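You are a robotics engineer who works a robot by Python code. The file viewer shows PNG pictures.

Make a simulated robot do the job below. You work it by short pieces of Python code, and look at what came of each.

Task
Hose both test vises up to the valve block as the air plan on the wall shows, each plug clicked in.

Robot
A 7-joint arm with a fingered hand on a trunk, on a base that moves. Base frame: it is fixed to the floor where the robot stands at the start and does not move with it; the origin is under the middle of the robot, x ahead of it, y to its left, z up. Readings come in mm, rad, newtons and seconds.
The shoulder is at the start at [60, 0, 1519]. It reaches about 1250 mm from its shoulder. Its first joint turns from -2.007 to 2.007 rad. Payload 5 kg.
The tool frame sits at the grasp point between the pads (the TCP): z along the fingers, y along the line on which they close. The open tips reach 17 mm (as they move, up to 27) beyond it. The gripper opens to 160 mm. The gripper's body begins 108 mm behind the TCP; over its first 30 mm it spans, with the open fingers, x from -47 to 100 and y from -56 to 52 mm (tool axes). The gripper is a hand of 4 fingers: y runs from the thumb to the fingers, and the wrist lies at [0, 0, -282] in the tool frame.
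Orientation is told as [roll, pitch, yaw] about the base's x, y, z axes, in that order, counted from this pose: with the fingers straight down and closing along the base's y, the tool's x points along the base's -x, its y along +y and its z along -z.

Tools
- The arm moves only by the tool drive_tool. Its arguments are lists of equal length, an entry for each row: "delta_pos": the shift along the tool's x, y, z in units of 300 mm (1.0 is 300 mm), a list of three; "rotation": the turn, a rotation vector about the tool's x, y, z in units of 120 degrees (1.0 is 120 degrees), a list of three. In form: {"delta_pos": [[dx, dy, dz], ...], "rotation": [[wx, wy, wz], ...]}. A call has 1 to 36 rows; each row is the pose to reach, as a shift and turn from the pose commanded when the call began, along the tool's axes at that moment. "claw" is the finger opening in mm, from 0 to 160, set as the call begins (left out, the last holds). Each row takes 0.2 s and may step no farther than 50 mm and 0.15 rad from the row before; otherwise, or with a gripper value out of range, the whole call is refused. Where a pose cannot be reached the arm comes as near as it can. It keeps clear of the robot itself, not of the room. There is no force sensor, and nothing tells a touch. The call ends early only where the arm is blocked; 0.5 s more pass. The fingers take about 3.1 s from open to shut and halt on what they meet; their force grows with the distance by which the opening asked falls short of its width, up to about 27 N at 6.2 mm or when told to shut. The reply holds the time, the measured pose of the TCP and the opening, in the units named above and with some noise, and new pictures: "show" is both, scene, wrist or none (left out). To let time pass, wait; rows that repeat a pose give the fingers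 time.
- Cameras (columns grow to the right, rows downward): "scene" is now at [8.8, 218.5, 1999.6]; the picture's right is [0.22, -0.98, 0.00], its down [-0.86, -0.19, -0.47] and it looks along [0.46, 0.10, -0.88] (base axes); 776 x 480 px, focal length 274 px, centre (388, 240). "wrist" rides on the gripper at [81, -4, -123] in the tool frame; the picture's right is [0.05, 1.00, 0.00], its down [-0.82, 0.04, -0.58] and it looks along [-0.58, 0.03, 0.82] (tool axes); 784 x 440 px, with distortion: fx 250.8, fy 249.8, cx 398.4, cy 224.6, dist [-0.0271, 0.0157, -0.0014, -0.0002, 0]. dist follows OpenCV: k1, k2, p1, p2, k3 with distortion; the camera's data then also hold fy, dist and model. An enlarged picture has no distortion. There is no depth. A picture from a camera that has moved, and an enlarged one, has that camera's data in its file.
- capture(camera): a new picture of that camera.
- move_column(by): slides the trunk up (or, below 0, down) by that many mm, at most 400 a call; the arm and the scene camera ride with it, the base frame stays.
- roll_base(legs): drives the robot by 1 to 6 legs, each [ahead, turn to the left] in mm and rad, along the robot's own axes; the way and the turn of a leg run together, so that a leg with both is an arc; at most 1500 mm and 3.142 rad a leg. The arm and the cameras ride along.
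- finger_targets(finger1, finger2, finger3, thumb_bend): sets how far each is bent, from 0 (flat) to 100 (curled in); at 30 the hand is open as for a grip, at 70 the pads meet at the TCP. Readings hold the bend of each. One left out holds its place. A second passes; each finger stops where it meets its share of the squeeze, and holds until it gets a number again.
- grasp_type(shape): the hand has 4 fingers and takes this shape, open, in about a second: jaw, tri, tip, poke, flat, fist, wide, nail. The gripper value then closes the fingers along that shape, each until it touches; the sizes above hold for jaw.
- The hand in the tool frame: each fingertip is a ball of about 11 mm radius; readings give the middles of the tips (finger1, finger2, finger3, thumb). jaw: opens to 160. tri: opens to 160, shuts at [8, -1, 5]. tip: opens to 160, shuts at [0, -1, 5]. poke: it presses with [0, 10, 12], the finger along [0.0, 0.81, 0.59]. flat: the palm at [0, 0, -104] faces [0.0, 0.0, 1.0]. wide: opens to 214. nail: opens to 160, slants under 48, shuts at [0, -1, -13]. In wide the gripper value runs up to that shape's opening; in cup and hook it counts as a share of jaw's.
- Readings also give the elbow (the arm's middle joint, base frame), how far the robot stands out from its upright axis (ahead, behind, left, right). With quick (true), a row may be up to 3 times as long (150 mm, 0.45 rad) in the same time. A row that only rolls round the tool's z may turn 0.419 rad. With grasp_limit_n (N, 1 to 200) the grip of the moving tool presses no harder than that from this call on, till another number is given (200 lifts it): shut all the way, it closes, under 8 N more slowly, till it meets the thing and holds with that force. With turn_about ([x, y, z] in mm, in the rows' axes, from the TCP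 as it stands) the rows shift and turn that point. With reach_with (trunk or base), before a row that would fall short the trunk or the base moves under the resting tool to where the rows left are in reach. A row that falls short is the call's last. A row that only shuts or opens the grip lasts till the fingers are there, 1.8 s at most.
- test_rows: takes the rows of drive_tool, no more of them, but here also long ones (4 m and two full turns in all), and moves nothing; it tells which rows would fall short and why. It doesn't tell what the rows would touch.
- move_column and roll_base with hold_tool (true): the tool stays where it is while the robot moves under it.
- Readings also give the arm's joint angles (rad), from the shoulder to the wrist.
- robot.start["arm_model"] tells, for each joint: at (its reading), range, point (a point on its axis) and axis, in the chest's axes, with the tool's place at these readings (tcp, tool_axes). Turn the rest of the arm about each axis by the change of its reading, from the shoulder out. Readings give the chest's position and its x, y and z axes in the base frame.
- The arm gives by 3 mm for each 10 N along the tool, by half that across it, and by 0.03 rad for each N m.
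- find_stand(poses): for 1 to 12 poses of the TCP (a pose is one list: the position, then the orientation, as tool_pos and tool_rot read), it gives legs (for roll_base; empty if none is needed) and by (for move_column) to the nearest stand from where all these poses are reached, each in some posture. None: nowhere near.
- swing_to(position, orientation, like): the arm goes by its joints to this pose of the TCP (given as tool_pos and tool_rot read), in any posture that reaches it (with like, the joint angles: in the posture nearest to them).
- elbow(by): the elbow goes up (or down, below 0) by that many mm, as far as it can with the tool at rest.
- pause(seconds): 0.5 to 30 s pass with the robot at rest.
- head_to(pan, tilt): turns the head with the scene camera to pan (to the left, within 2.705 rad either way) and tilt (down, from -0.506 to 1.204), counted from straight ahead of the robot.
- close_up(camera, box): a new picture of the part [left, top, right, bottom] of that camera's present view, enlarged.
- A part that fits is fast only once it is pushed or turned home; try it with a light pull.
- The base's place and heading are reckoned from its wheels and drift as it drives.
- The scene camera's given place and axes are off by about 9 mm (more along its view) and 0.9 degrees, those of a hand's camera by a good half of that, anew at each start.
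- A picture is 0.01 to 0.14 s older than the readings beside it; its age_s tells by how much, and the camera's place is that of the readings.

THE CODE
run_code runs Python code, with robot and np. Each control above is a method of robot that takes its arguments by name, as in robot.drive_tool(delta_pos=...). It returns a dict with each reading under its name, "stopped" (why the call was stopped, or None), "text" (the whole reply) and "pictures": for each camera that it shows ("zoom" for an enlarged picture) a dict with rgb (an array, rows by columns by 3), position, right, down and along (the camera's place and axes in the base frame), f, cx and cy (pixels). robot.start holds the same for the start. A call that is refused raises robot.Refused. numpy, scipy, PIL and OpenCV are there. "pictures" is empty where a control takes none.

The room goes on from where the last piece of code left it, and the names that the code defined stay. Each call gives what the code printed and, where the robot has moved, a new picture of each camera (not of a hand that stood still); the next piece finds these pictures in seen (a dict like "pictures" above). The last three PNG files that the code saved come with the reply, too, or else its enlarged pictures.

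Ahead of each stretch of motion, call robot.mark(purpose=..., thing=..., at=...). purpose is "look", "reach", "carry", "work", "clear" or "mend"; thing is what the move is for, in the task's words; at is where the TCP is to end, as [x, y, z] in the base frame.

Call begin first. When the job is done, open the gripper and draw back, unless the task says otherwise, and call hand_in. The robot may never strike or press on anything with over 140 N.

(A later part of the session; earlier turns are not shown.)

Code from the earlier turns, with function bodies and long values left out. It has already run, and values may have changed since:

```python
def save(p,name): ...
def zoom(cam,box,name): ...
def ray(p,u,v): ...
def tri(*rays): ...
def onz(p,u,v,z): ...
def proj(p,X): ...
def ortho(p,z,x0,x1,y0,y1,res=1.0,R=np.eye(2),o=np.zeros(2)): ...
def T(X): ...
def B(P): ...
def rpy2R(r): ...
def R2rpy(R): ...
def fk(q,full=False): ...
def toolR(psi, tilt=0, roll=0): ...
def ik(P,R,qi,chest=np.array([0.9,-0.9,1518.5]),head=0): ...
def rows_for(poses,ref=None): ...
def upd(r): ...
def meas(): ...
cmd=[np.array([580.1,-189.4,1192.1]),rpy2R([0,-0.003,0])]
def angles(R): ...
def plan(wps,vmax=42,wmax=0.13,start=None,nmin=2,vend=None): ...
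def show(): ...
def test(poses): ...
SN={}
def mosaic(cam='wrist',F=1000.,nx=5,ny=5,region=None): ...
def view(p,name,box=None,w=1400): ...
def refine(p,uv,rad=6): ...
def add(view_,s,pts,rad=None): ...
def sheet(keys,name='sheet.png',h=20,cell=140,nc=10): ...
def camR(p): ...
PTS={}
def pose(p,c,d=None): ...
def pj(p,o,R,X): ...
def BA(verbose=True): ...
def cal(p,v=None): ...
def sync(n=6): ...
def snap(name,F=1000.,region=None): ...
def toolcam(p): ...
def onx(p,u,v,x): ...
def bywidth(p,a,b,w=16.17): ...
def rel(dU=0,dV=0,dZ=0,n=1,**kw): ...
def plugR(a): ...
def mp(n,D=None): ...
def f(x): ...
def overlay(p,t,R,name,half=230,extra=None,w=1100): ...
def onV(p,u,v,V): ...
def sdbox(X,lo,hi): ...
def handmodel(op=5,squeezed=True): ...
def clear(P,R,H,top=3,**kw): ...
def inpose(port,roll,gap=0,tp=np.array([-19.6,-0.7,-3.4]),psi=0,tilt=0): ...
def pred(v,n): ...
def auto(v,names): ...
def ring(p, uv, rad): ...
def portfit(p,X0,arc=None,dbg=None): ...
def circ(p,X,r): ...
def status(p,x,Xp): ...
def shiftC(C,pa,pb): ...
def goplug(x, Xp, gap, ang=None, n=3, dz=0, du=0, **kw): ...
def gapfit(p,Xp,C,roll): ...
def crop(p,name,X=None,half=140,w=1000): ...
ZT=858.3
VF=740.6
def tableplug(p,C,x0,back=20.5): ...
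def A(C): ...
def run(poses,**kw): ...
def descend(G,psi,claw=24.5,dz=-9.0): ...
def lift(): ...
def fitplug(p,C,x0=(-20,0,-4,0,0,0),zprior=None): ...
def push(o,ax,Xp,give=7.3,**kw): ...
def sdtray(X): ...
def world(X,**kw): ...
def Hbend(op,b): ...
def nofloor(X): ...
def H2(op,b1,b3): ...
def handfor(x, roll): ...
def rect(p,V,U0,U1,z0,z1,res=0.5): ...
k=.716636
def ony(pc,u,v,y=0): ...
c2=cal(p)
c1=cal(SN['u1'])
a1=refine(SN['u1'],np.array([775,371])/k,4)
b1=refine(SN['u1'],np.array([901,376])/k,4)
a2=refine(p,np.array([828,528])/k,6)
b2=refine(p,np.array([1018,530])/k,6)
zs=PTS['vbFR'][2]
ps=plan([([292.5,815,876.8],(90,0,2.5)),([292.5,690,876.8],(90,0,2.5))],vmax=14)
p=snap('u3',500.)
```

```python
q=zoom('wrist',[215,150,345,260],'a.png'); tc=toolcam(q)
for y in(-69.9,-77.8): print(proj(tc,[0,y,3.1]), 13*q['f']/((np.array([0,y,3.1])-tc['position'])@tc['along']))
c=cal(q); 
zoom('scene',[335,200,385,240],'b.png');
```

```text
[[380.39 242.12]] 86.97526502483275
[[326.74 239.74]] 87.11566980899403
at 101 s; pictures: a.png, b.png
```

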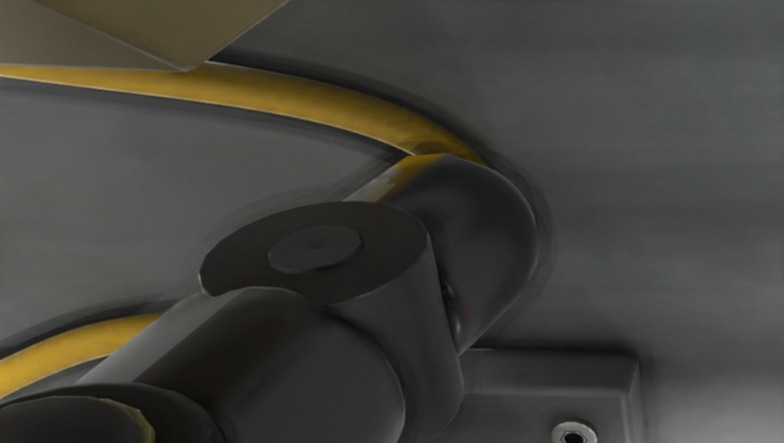

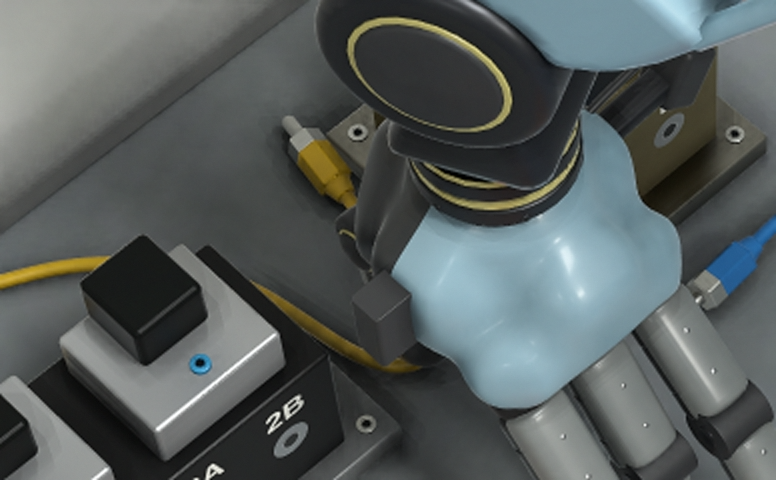

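```python
P,R=cmd[0].copy(),cmd[1].copy()
ds=[4,12,24,38,52,66,80,94,108,122,136,150,162,171,176]
run([(P+B([0.12*max(0,d-80),-d,0]),R) for d in ds])
p=snap('u4',500.); print(view(p,'u.png',w=1176)); zoom('scene',[320,185,430,275],'o.png');
```

```text
t 104.5 TCP [304.11 515.51 885.  ] ang [90.06 -0.    2.06] cmd [303.75 518.16 880.43] open 113.1 stopped None 
 q [-0.005, 1.449, 0.595, 1.813, -1.667, 0.621, -2.363] tips [[30.5, 123.5, -15.0], [0.0, 68.0, 6.6], [-30.6, 123.1, -13.5], [0.0, -70.2, 4.3]] chest [-0.2, -0.3, 1525.1]
sync [303.23 514.44 882.03] [90.1   0.01  2.03] sd [0. 0. 0.]
0.7528809218950064
at 105 s; pictures: scene, wrist, u.png, o.png
```

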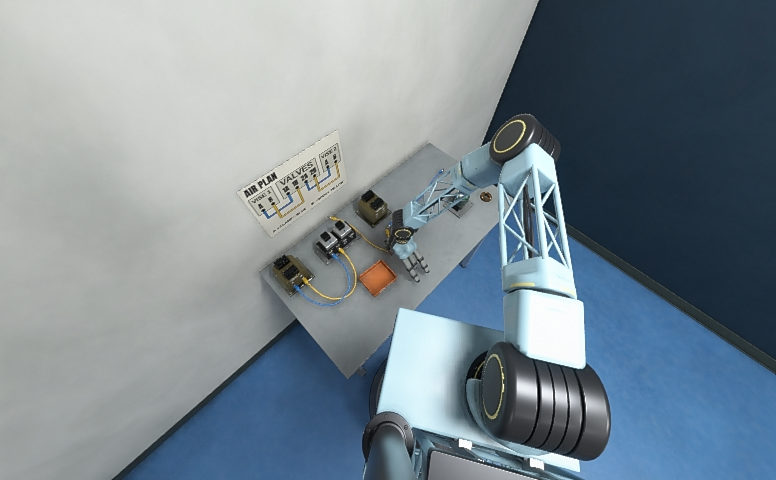

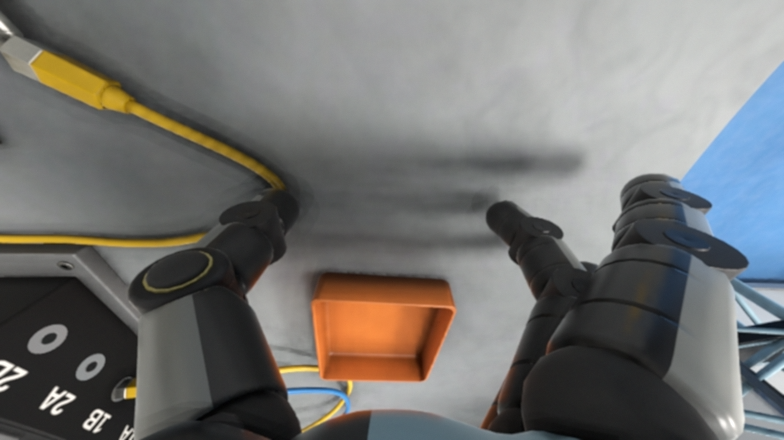

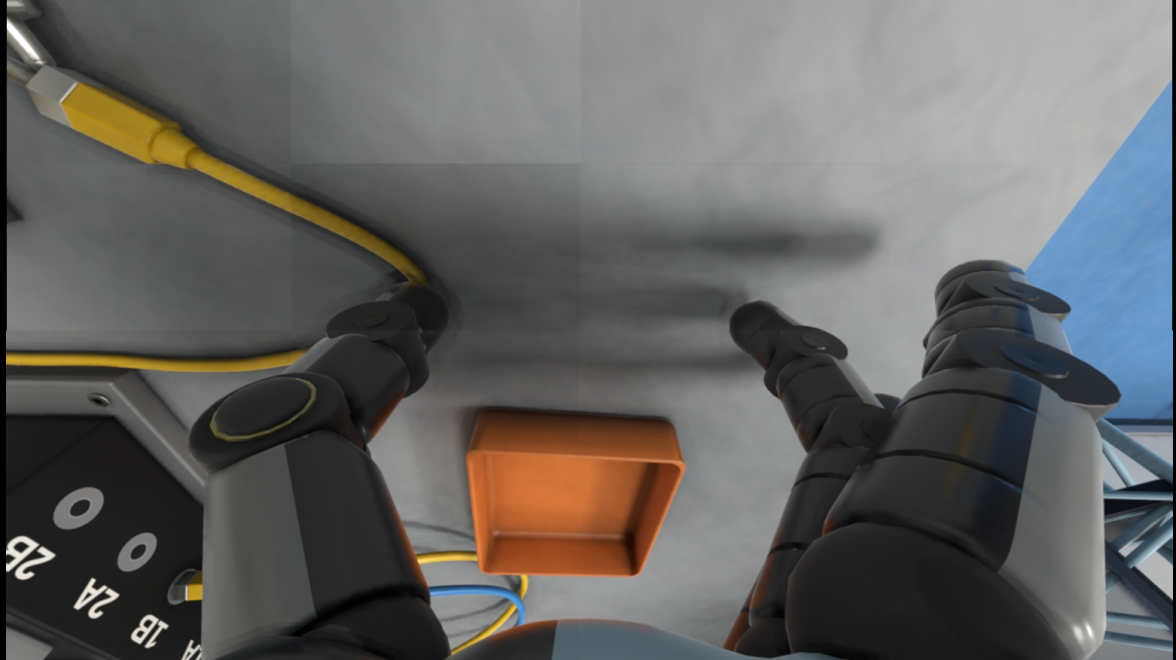

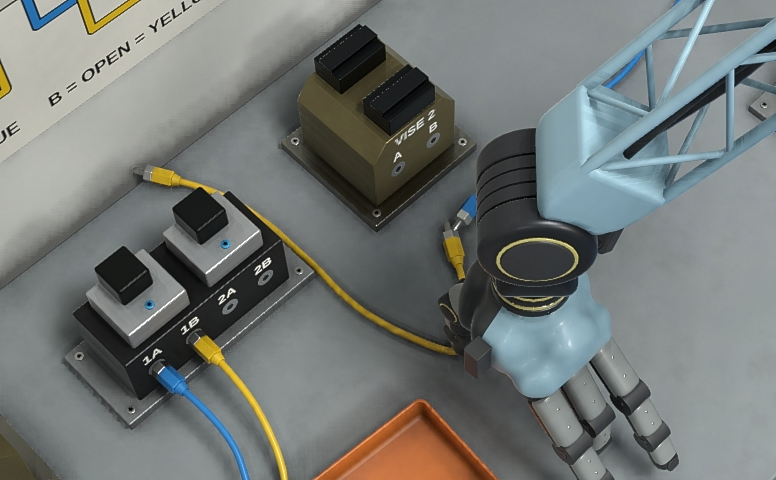

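```python
g=T(cmd[0]); an=angles(cmd[1]); print(g,an)
def thumbpath(pts):
    out=[]
    for (u,v,psi) in pts:
        a=(psi,an[1],an[2]); off=T(toolR(*a)@[0,-70,0]); out.append(([u-off[0],v-off[1],g[2]],a))
    return out
ps=plan(thumbpath([(325,470,90),(420,400,90),(600,375,85),(770,368,80)]),vmax=20)
test(ps); print([T(P)[:2].round() for P,R in ps[::4]])
```

```text
[303.23 514.44 882.03] [90.1   0.01  2.03]
31 every row is in reach
fingertips at the last pose, as now bent (base frame): [[740.0, -262.0, 906.0], [755.0, -201.0, 882.0], [697.0, -221.0, 904.0], [848.0, -98.0, 878.0]]
[array([303., 507.]), array([314., 432.]), array([354., 366.]), array([423., 329.]), array([501., 314.]), array([580., 306.]), array([659., 302.]), array([738., 299.])]
at 105 s; pictures: scene, wrist
```

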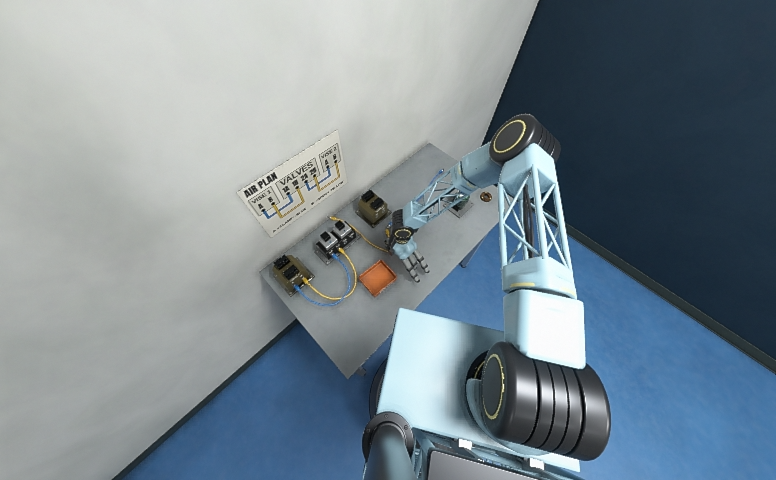

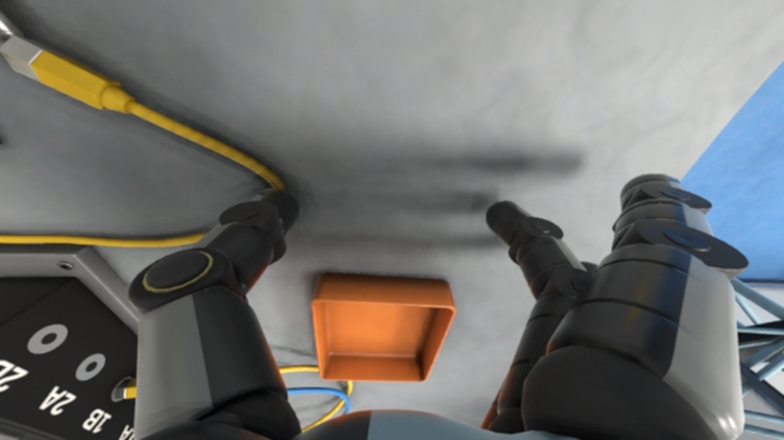

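```python
robot.mark(purpose='work',thing='draw the yellow hose out to the free front strip',at=[float(v) for v in ps[-1][0]])
run(plan(thumbpath([(325,480,90),(400,420,90),(500,395,88)]),vmax=20))
p=snap('u5',500.); print(view(p,'u.png',w=1176)); zoom('scene',[330,190,490,300],'o.png');
```

```text
t 108.5 TCP [498.88 324.23 884.1 ] ang [87.77  0.17  2.46] cmd [497.56 325.09 882.03] open 113.8 stopped None 
 q [0.29, 1.332, 0.356, 1.847, -1.574, 0.384, -2.735] tips [[30.5, 123.5, -15.0], [0.0, 68.0, 6.6], [-30.6, 123.1, -13.5], [0.0, -70.2, 4.3]] chest [0.6, 0.7, 1521.7]
sync [496.9  325.2  882.78] [87.8   0.14  2.46] sd [0. 0. 0.]
0.7528809218950064
at 109 s; pictures: scene, wrist, u.png, o.png
```

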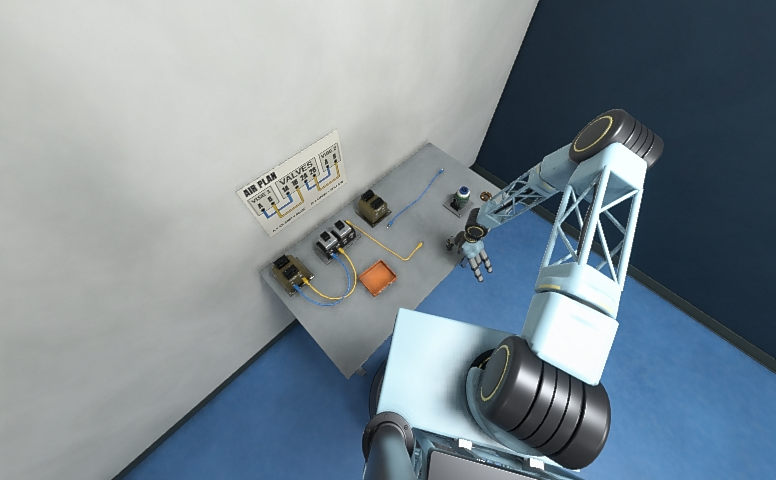

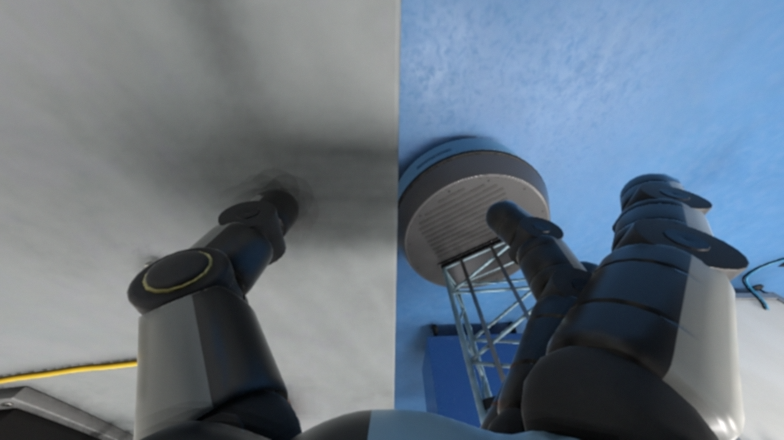

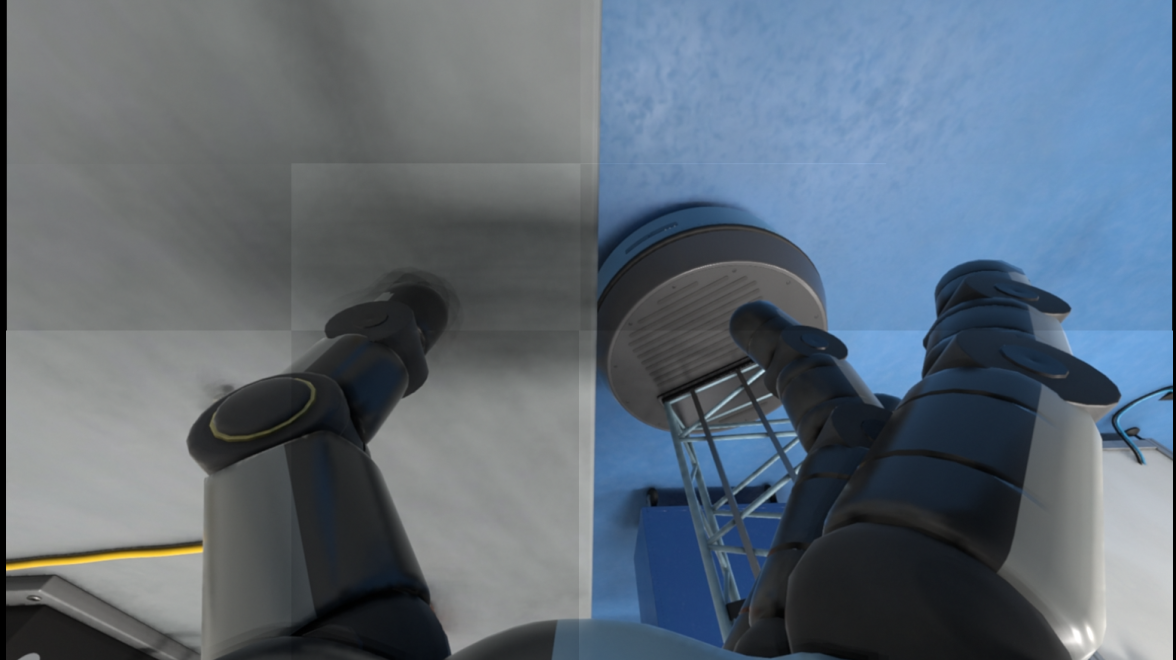

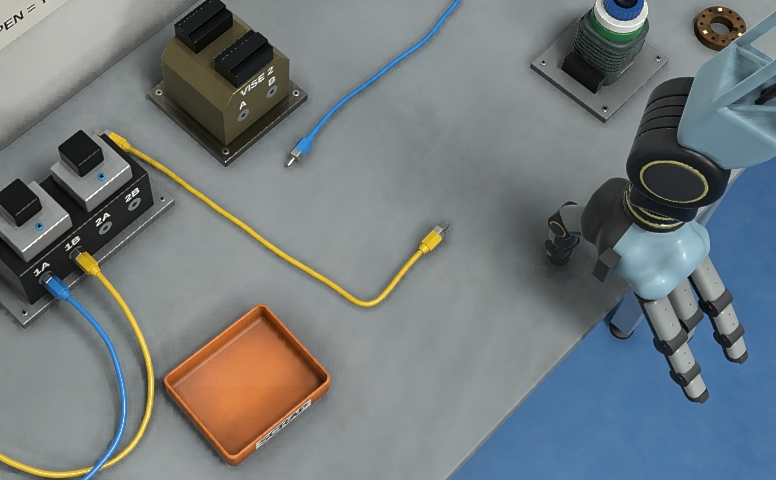

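```python
q=cal(zoom('scene',[380,205,440,268],'o.png'))
SN['s5']=mosaic('scene',1400.,region=(335,160,500,300)); print(view(SN['s5'],'s.png',w=1266))
```

```text
1.5
at 109 s; pictures: o.png, s.png
```

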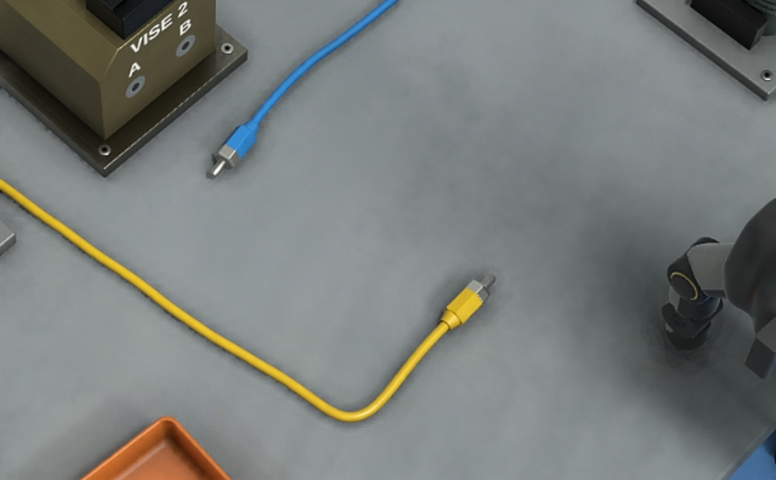

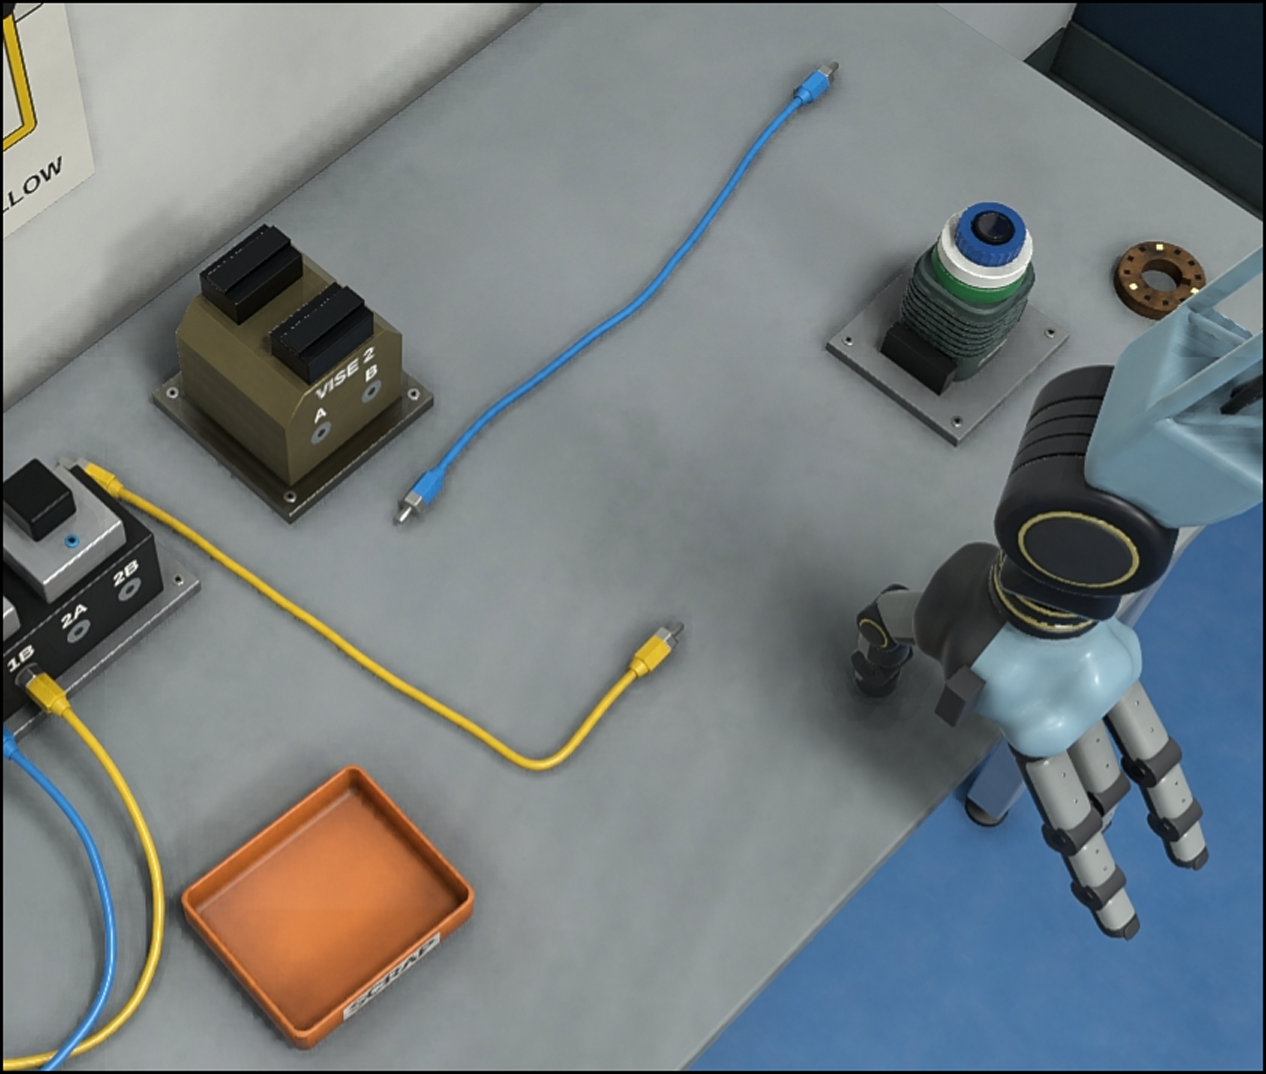

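```python
def splug(q,tip,cone,k=1.):
    t=T(onz(q,tip[0]/k,tip[1]/k,ZT+7.5)); c_=T(onz(q,cone[0]/k,cone[1]/k,ZT+7.5)); a=(t-c_)/np.linalg.norm(t-c_); G=(t+c_)/2-10.7*a
    psi=np.degrees(np.arctan2(-a[0],a[1])); print('G',G,'psi',round(psi,1),'len',np.linalg.norm(t-c_).round(1)); return G,psi
Gy,py=splug(q,(493,277),(446,324)); Gb,pb=splug(q,(210,176),(255,122))
s5=cal(SN['s5']); splug(s5,(60,461),(122,493),1.5); splug(s5,(836,64),(797,101),1.5)
for uv in [(200,541),(330,635),(460,722),(535,765),(590,722),(490,412),(600,328),(660,280)]: print(T(onz(s5,uv[0]/1.5,uv[1]/1.5,ZT+3)))
print('v2A check',onV(s5,320/1.5,433/1.5,VF))
for G,ps_ in((Gy,py),(Gb,pb)):
    for dp in (-8,0,8): print(dp,[r for r in clear(B([G[0],G[1],ZT-1]),toolR(ps_+dp),H2(24,4,4),top=12) if r[2]!='table'][:3])
```

```text
G [414.25 502.8  865.8 ] psi -88.2 len 44.7
G [409.58 683.76 865.8 ] psi 99.6 len 49.6
G [263.55 827.66 865.8 ] psi 14.9 len 47.3
G [833.57 725.66 865.8 ] psi -86.6 len 46.7
[279.72 756.7  861.3 ]
[291.26 651.5  861.3 ]
[305.58 554.39 861.3 ]
[316.96 503.43 861.3 ]
[360.83 499.59 861.3 ]
[478.67 696.3  861.3 ]
[578.9  691.41 861.3 ]
[636.99 689.86 861.3 ]
v2A check [370.09 740.6  904.63]
-8 [(85.6, 'f1', 'v2plate'), (92.1, 'f3', 'v2plate'), (100.9, 'f1', 'v2body')]
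0 [(87.2, 'f3', 'v2plate'), (89.1, 'f1', 'v2plate'), (102.5, 'f3', 'v2body')]
8 [(84.8, 'f3', 'v2plate'), (95.0, 'f1', 'v2plate'), (100.1, 'f3', 'v2body')]
-8 [(-24.4, 'thumb', 'v2body'), (-7.7, 'thumb', 'v2jaw'), (-5.6, 'thumb', 'v2plate')]
0 [(-23.5, 'thumb', 'v2body'), (-7.0, 'thumb', 'v2jaw'), (-5.4, 'thumb', 'v2plate')]
8 [(-21.4, 'thumb', 'v2body'), (-5.5, 'thumb', 'v2jaw'), (-4.9, 'thumb', 'v2plate')]
at 109 s; pictures: none, as the robot has not moved
```

```python
robot.mark(purpose='reach',thing='free plug of the rear yellow hose',at=[float(v) for v in B([414,503,857])])
ps=plan([([490,345,915],(88,0,2)),([440,460,935],(91,0,0)),([414,503,908],(92,0,0))],vmax=24)
run(ps,claw=25)
p=snap('v1',1500.,(325,70,455,260)); print(view(p,'q.png',w=p['rgb'].shape[1]))
```

```text
t 111.4 TCP [416.12 501.54 909.1 ] ang [91.95 -0.29  0.23] cmd [414. 503. 908.] open 24.6 stopped None 
 q [0.068, 1.353, 0.504, 1.754, -1.456, 0.499, -2.698] tips [[29.4, 122.0, -12.3], [0.7, 22.5, -11.6], [-29.8, 122.1, -11.8], [-0.4, -24.1, -14.0]] chest [0.6, 0.6, 1522.0]
sync [413.65 501.96 908.24] [92.03 -0.19  0.14] sd [0. 0. 0.]
1.0
at 111 s; pictures: scene, wrist, q.png
```

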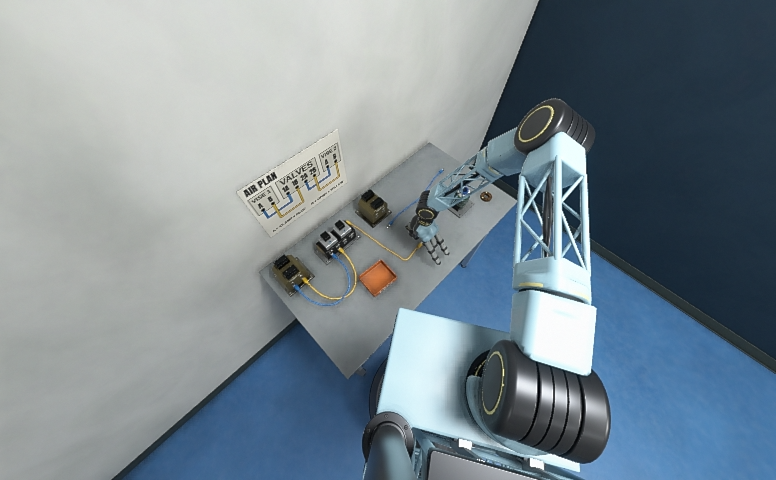

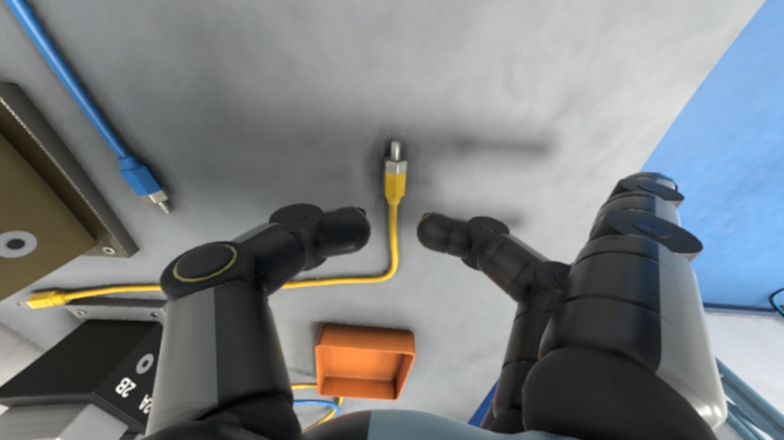

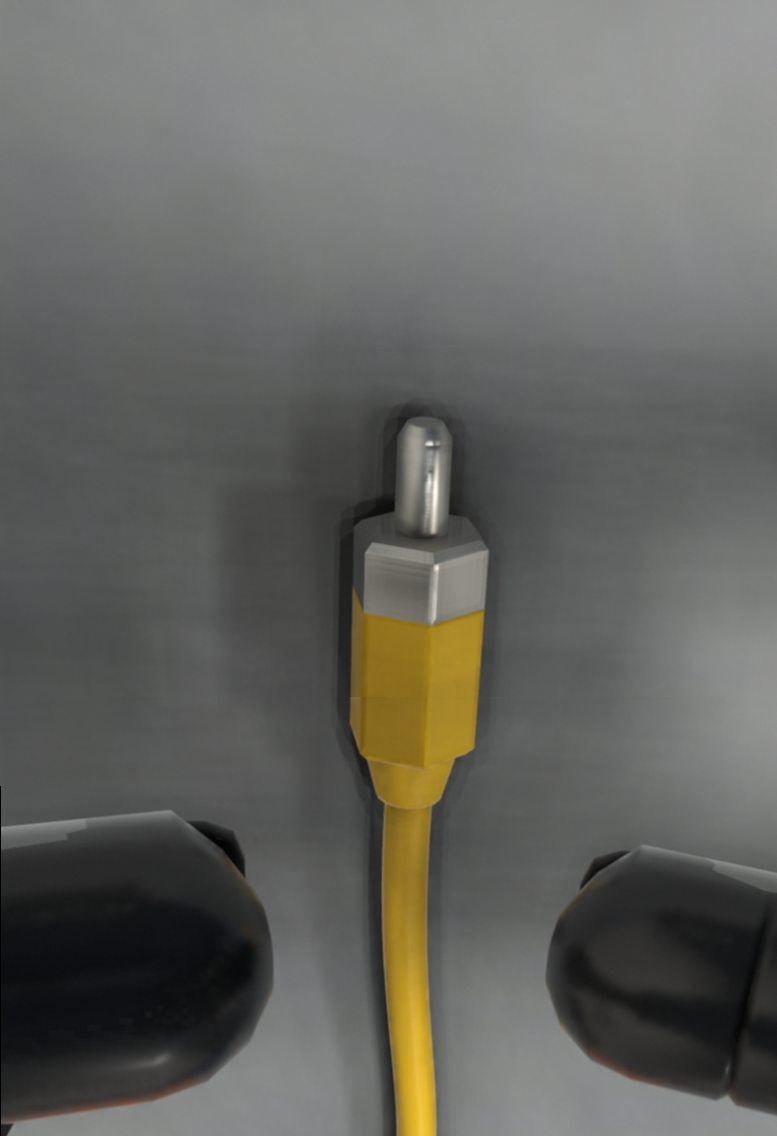

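```python
c=cal(p); a_=T(onz(c,421,540,866.5)); b_=T(onz(c,413,738,866.5)); G=(a_+b_)/2; d=b_-a_; psi=np.degrees(np.arctan2(-d[0],d[1])); print(G,psi,np.linalg.norm(d), np.linalg.norm(onz(c,352,592,866.5)-onz(c,485,608,866.5)))
ang=(psi,0,0); z=857.0
run(plan([([G[0],G[1],z+22],ang),([G[0],G[1],z],ang)],vmax=13))
P,R=cmd[0].copy(),cmd[1].copy()
robot.mark(purpose='carry',thing='rear yellow hose to the free front strip',at=[float(v) for v in B([800,372,858])])
run([(P+[0,0,z],R) for z in (-0.3,-0.1,0.2,0.4,3,10,18,26,33)],claw=0,grasp_limit_n=20)
p=snap('v2',1500.,(325,150,455,290)); print(view(p,'q.png',w=p['rgb'].shape[1]))
```

```text
[420.82 502.27 866.5 ] 92.41829431981832 25.410925268694193 15.685517538267545
t 112.9 TCP [420.59 503.63 858.6 ] ang [92.47 -0.29  0.17] cmd [420.82 502.27 857.  ] open 25.1 stopped None 
 q [0.058, 1.45, 0.485, 1.66, -1.489, 0.489, -2.716] tips [[29.4, 122.0, -12.3], [0.7, 22.5, -11.6], [-30.5, 122.9, -12.7], [-0.4, -24.1, -14.0]] chest [-0.8, 0.9, 1524.7]
t 115.3 TCP [421.03 501.79 890.6 ] ang [92.53 -0.   -0.23] cmd [420.82 502.27 890.  ] open 9.0 stopped None 
 q [0.073, 1.393, 0.499, 1.714, -1.463, 0.49, -2.728] tips [[29.9, 96.0, 3.6], [0.7, 13.1, -13.9], [-30.7, 100.2, 2.9], [-0.4, -18.1, -14.8]] chest [-0.7, 1.0, 1524.6]
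sync [420.62 501.58 889.28] [92.63  0.06 -0.12] sd [0. 0. 0.]
1.0
at 115 s; pictures: scene, wrist, q.png
```

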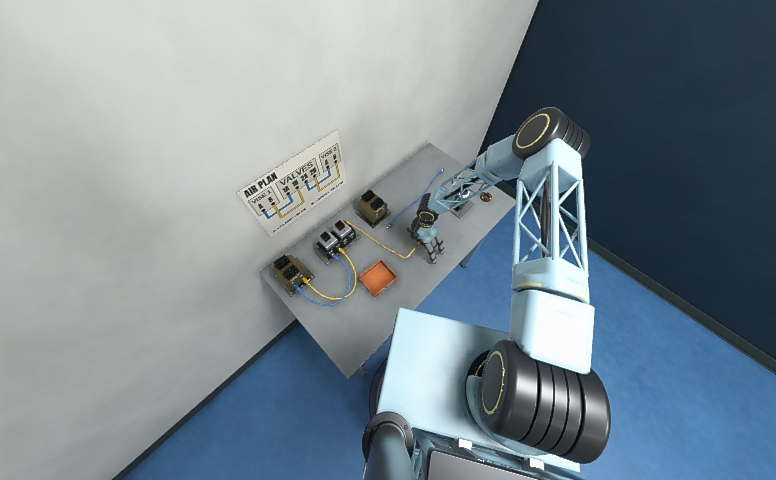

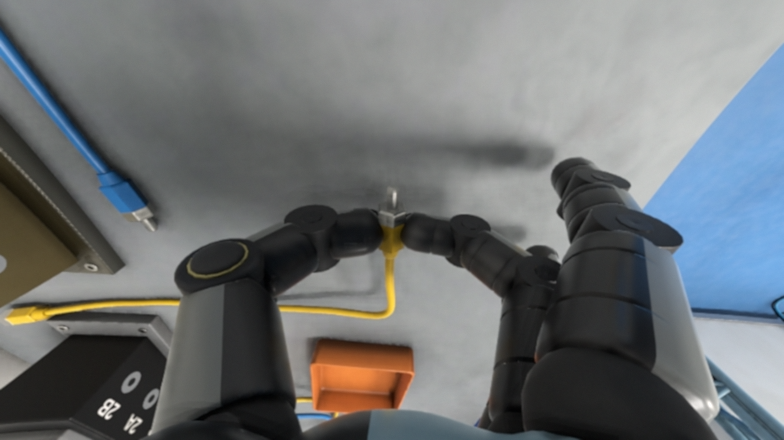

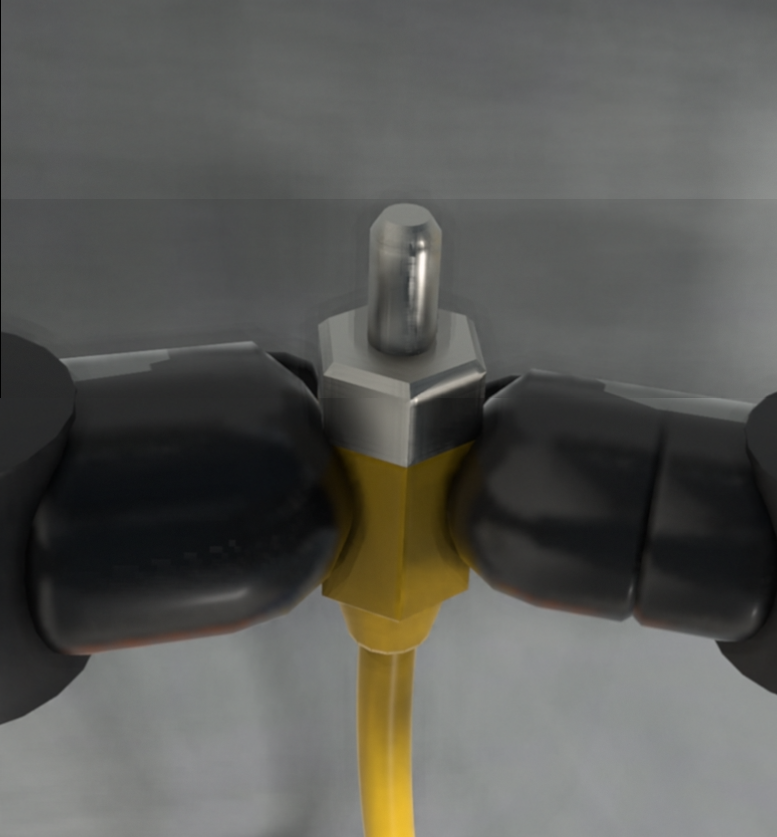

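```python
ps=plan([([450,400,892],(72,0,0)),([540,335,892],(72,0,0)),([730,340,890],(86,0,0))],vmax=30)
test(ps); run(ps)
q=cal(zoom('scene',[340,195,500,295],'o.png'))
```

```text
16 would fall short: row 12, 13, 14, 15, 16 (row 12: joint 7 at its end (1 is at the shoulder); short by 12.0 mm and 0.017 rad; another posture of the arm reaches the last pose; with reach_with the robot looks for a place from which the rows are in reach)
fingertips at the last pose, as now bent (base frame): [[768.0, -195.0, 889.0], [793.0, -110.0, 906.0], [717.0, -163.0, 890.0], [811.0, -85.0, 908.0]]
!! time_s: 118.6
tool_pos: [715.2, -51.5, 892.5]
tool_rot: [-0.005, 0.004, 2.338]
opening: 8.7
shape: nail
bend: [27.0, 74.0, 25.0, 58.0]
fingertips: [[30.5, 95.2, 4.1], [0.7, 13.1, -13.9], [-29.4, 95.4, 4.5], [-0.4, -18.1, -14.8]]
joint angles: [0.581, 1.478, 0.677, 1.574, -1.435, 0.679, -3.021]
elbow: [495.6, -251.7, 1525.4]
out of reach, approached as far as the arm can: row 12 (row 12: joint 7 at its end (1 is at the shoulder); short by 11.0 mm and 0.017 rad)
joints allow a turn about the tool's z of: [5.934, 0.0]
trunk travel left (down, up): [-878.0, 112.0]
robot x, y, heading: [2.8, -0.7, -0.0]
stands out: [800.0, 310.0, 350.0, 350.0]
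chest position: [1.0, 0.3, 1516.6]
chest axes: [[1.0, 0.0, -0.0002], [0.0, 1.0, -0.0001], [0.0002, 0.0001, 1.0]]
head pan, tilt: [0.22, 1.082]
t 118.6 TCP [633.42 336.06 892.5 ] ang [76.02 -0.23 -0.29] cmd [730. 340. 890.] open 8.7 stopped None 
 q [0.581, 1.478, 0.677, 1.574, -1.435, 0.679, -3.021] tips [[30.5, 95.2, 4.1], [0.7, 13.1, -13.9], [-29.4, 95.4, 4.5], [-0.4, -18.1, -14.8]] chest [1.0, 0.3, 1516.6]
at 119 s; pictures: scene, wrist, o.png
```

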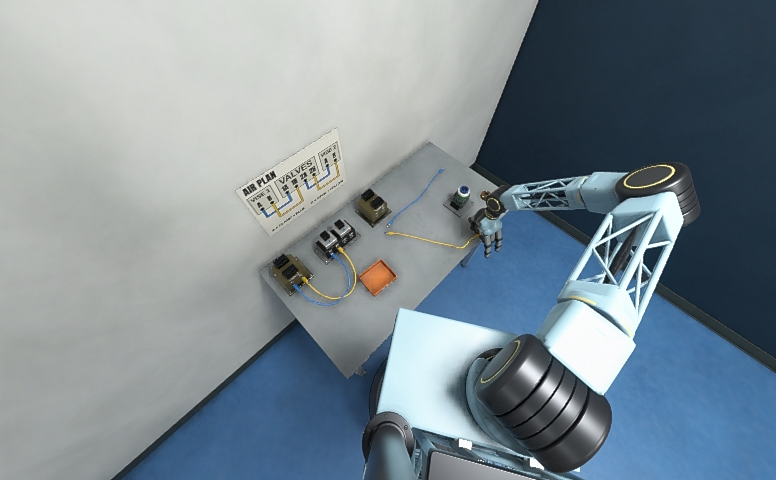

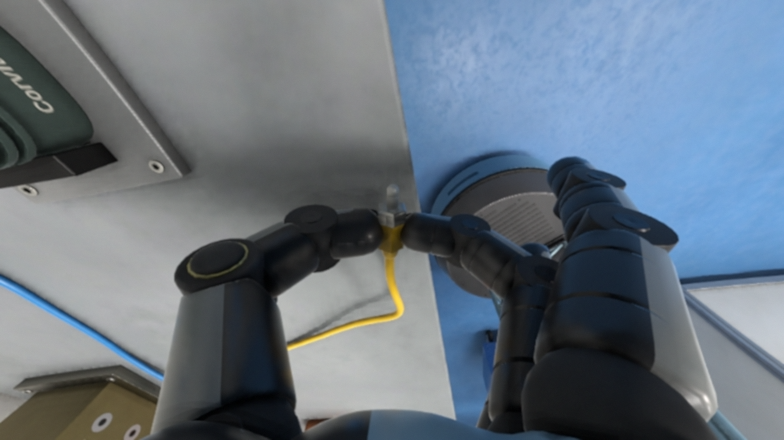

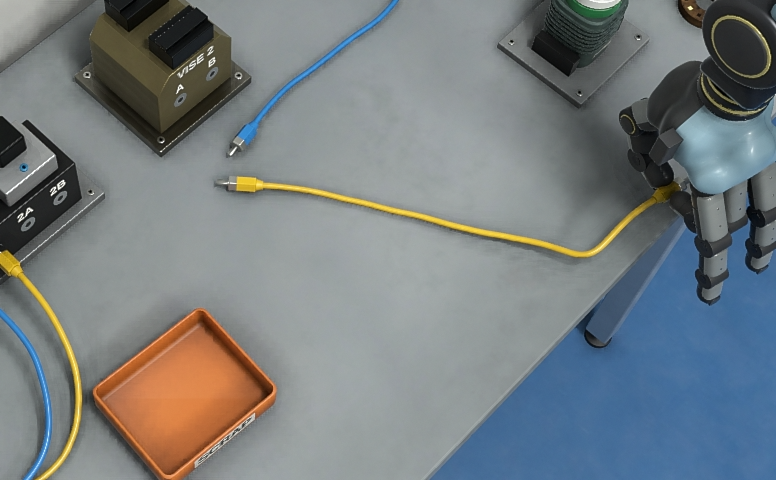

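```python
def ok(poses):
    t=robot.test_rows(**rows_for(poses[:36],cmd))['text']; print(len(poses),t.split('\n')[0]); return t.startswith('every row')
sync(1); splug(q,(215,184),(263,185))
ps=plan([([540,270,1060],(66,0,0)),([440,215,1215],(62,0,0))],vmax=42)
ps2=plan([([600,300,1080],(60,0,0)),([760,365,900],(55,0,0))],start=ps[-1])
robot.mark(purpose='carry',thing='rear yellow hose to the free front strip',at=[float(v) for v in ps2[-1][0]])
if ok(ps+ps2):
    run(ps); q=cal(zoom('scene',[340,180,520,310],'o.png'))
```

```text
sync [632.47 336.66 892.43] [76.02 -0.18 -0.23] sd [0. 0. 0.]
G [366.95 639.06 865.8 ] psi 43.9 len 47.4
26 every row is in reach
t 121.4 TCP [ 440.2   214.65 1217.5 ] ang [62.39 -0.06  0.06] cmd [ 440.  215. 1215.] open 8.6 stopped None 
 q [1.042, 0.887, 1.093, 2.398, -1.337, 0.789, -2.585] tips [[30.5, 95.2, 4.1], [0.7, 13.1, -13.9], [-29.4, 95.4, 4.5], [-0.4, -18.1, -14.8]] chest [-0.4, -0.4, 1517.7]
at 122 s; pictures: scene, wrist, o.png
```

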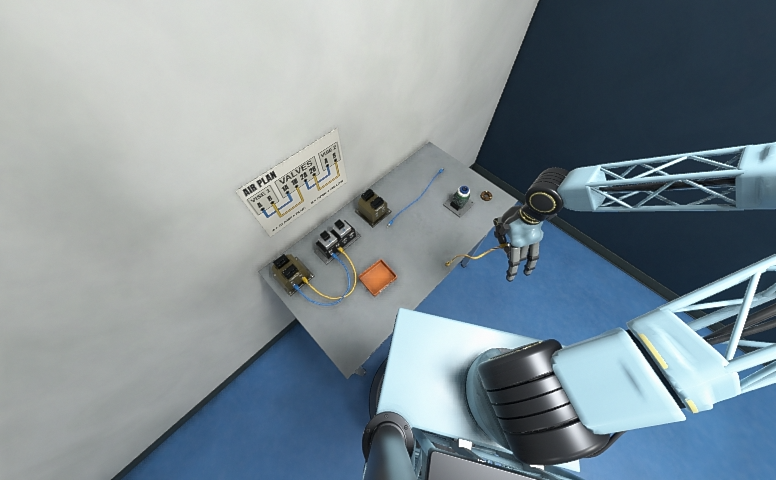

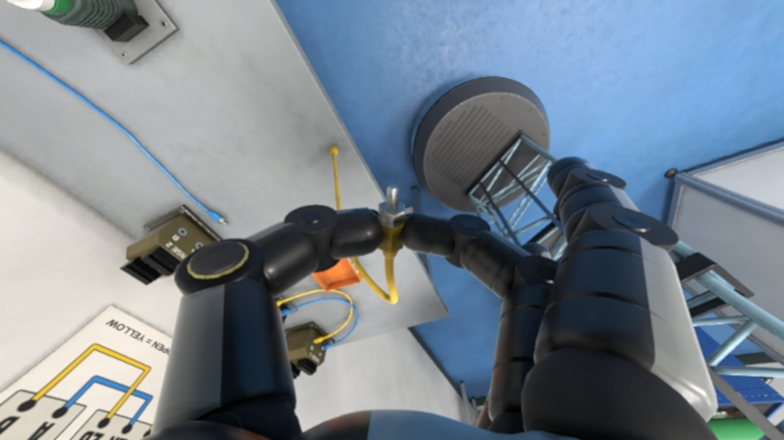

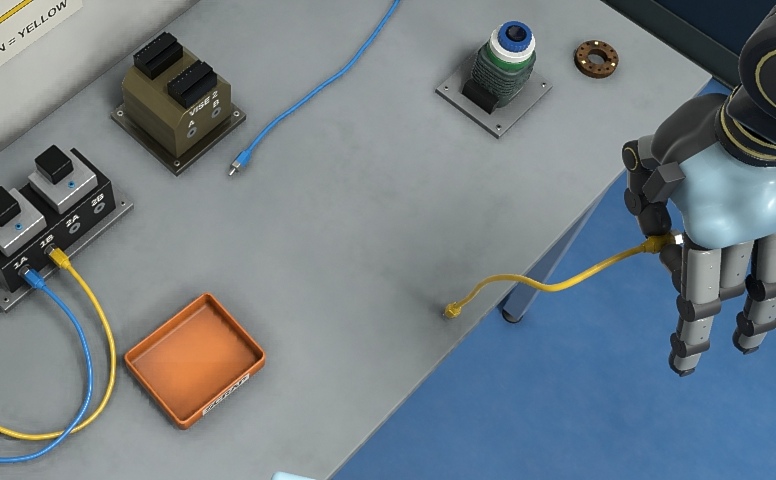

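```python
w=cal(robot.capture(camera='wrist')['pictures']['wrist']); X,e=tri(ray(w,334,151),ray(q,451,312)); print(T(X),e)
sync(1)
ps=plan([([425,295,1215],(62,0,0)),([560,350,1150],(62,0,0)),([690,375,1030],(60,0,0)),([755,378,895],(57,0,0))],vmax=34)
if ok(ps):
    run(ps); q=cal(zoom('scene',[340,180,520,310],'o.png'))
```

```text
[422.79 349.13 883.87] [0.5724713855960472, 0.5724713855960786]
sync [ 439.71  216.12 1214.84] [62.39  0.02  0.18] sd [0. 0. 0.]
19 would fall short: row 19 (row 19: joint 7 at its end (1 is at the shoulder); short by 4.0 mm and 0.0 rad; another posture of the arm reaches the last pose; with reach_with the robot looks for a place from which the rows are in reach)
at 123 s; pictures: scene, wrist
```

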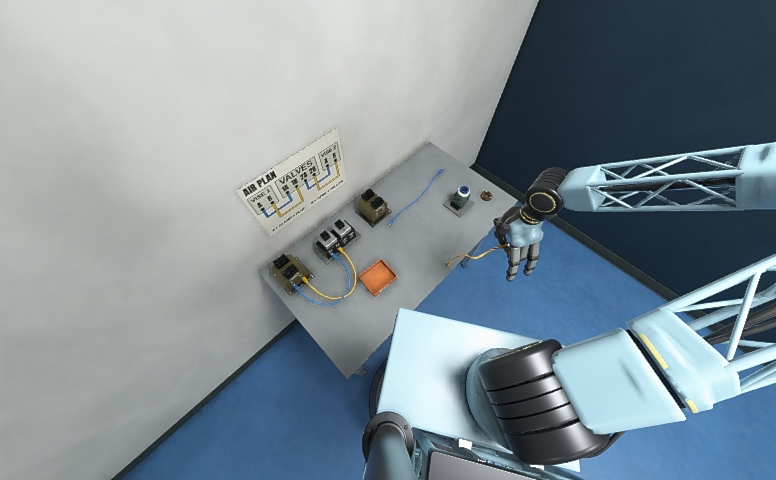

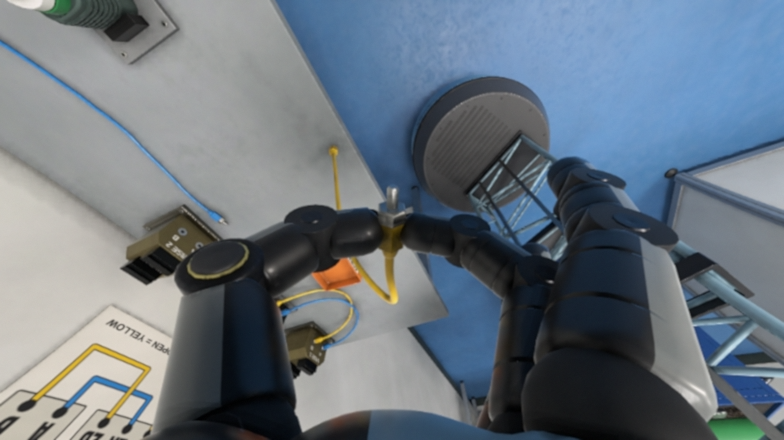

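```python
ps=plan([([400,290,1235],(62,0,0)),([530,345,1160],(62,0,0)),([660,372,1035],(60,0,0)),([725,375,895],(55,0,0))],vmax=34)
if ok(ps+plan([([727,375,866],(55,0,0))],start=ps[-1])):
    run(ps); q=cal(zoom('scene',[340,180,520,310],'o.png'))
```

```text
22 every row is in reach
t 127.1 TCP [726.61 371.9  897.2 ] ang [54.88 -0.34  0.11] cmd [725. 375. 895.] open 8.7 stopped None 
 q [0.562, 1.602, 0.826, 1.251, -1.333, 0.86, -2.927] tips [[30.5, 95.2, 4.1], [0.7, 13.1, -13.9], [-29.4, 95.4, 4.5], [-0.4, -18.1, -14.8]] chest [-0.8, -0.1, 1518.2]
at 127 s; pictures: scene, wrist, o.png
```

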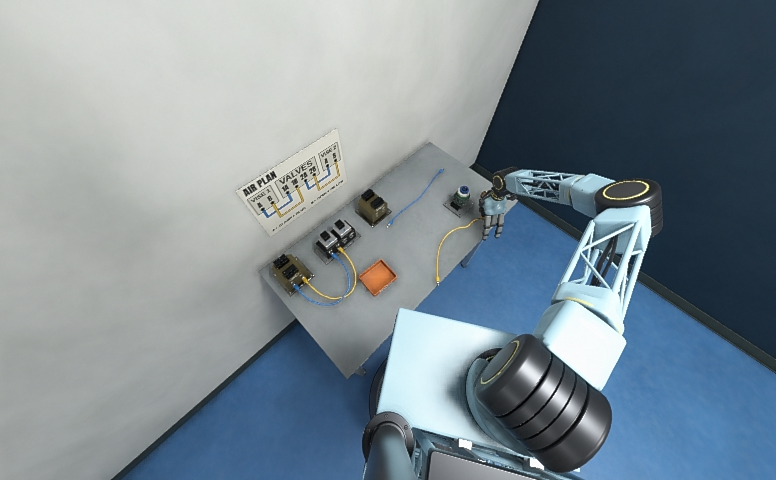

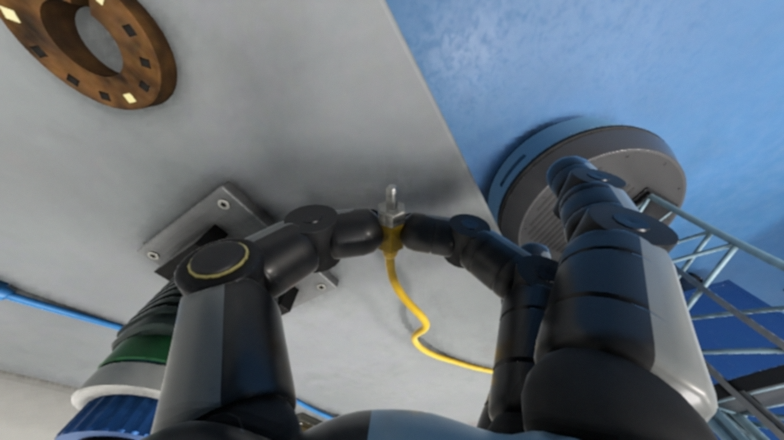

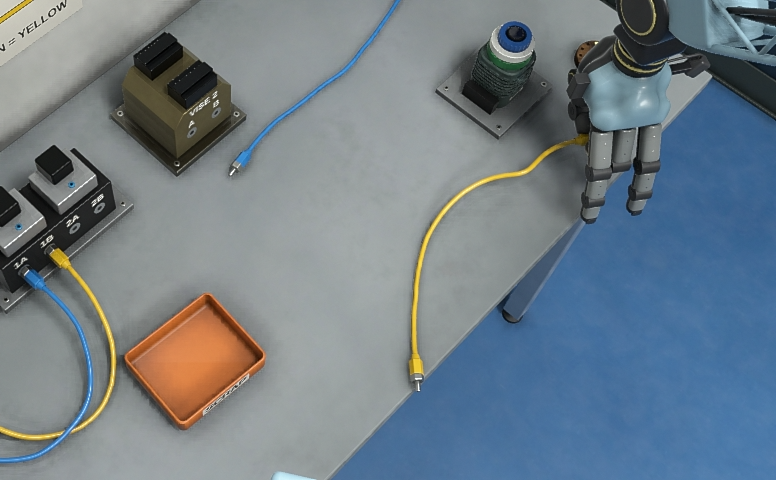

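```python
splug(q,(418,391),(415,352)); sync(1)
for U,psi in ((815,40),(810,32),(800,28)):
    ps=plan([([U-25,378,888],(psi+4,0,6)),([U,378,863],(psi,0,10))],vmax=18,wmax=0.08)
    print(clear(*ps[-1],H2(9,27,27),top=4))
    if ok(ps): break
else: raise SystemExit
run(ps); q=cal(zoom('scene',[340,180,520,310],'o.png'))
```

```text
G [351.19 339.31 865.8 ] psi 134.2 len 48.3
sync [726.24 372.93 896.15] [54.98 -0.25  0.08] sd [0. 0. 0.]
[(2.7, 'thumb', 'table'), (2.9, 'f3', 'table'), (8.3, 'f2', 'table'), (16.2, 'f1', 'table')]
8 would fall short: row 6, 7, 8 (row 6: joint 7 at its end (1 is at the shoulder); short by 14.0 mm and 0.035 rad; another posture of the arm reaches the last pose; with reach_with the robot looks for a place from which the rows are in reach)
[(2.7, 'thumb', 'table'), (2.9, 'f3', 'table'), (8.3, 'f2', 'table'), (9.9, 'f1', 'table')]
9 would fall short: row 9 (row 9: joint 7 at its end (1 is at the shoulder); short by 4.0 mm and 0.017 rad; another posture of the arm reaches the last pose; with reach_with the robot looks for a place from which the rows are in reach)
[(2.7, 'thumb', 'table'), (2.9, 'f3', 'table'), (6.8, 'f1', 'table'), (8.3, 'f2', 'table')]
9 every row is in reach
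t 129.4 TCP [801.03 376.87 864.  ] ang [27.9   0.11  9.74] cmd [800. 378. 863.] open 8.7 stopped None 
 q [0.347, 1.827, 0.918, 0.532, -1.072, 1.194, -2.944] tips [[30.5, 95.2, 4.1], [0.7, 13.1, -13.9], [-29.4, 95.4, 4.5], [-0.4, -18.1, -14.8]] chest [1.3, 1.0, 1515.0]
at 130 s; pictures: scene, wrist, o.png
```

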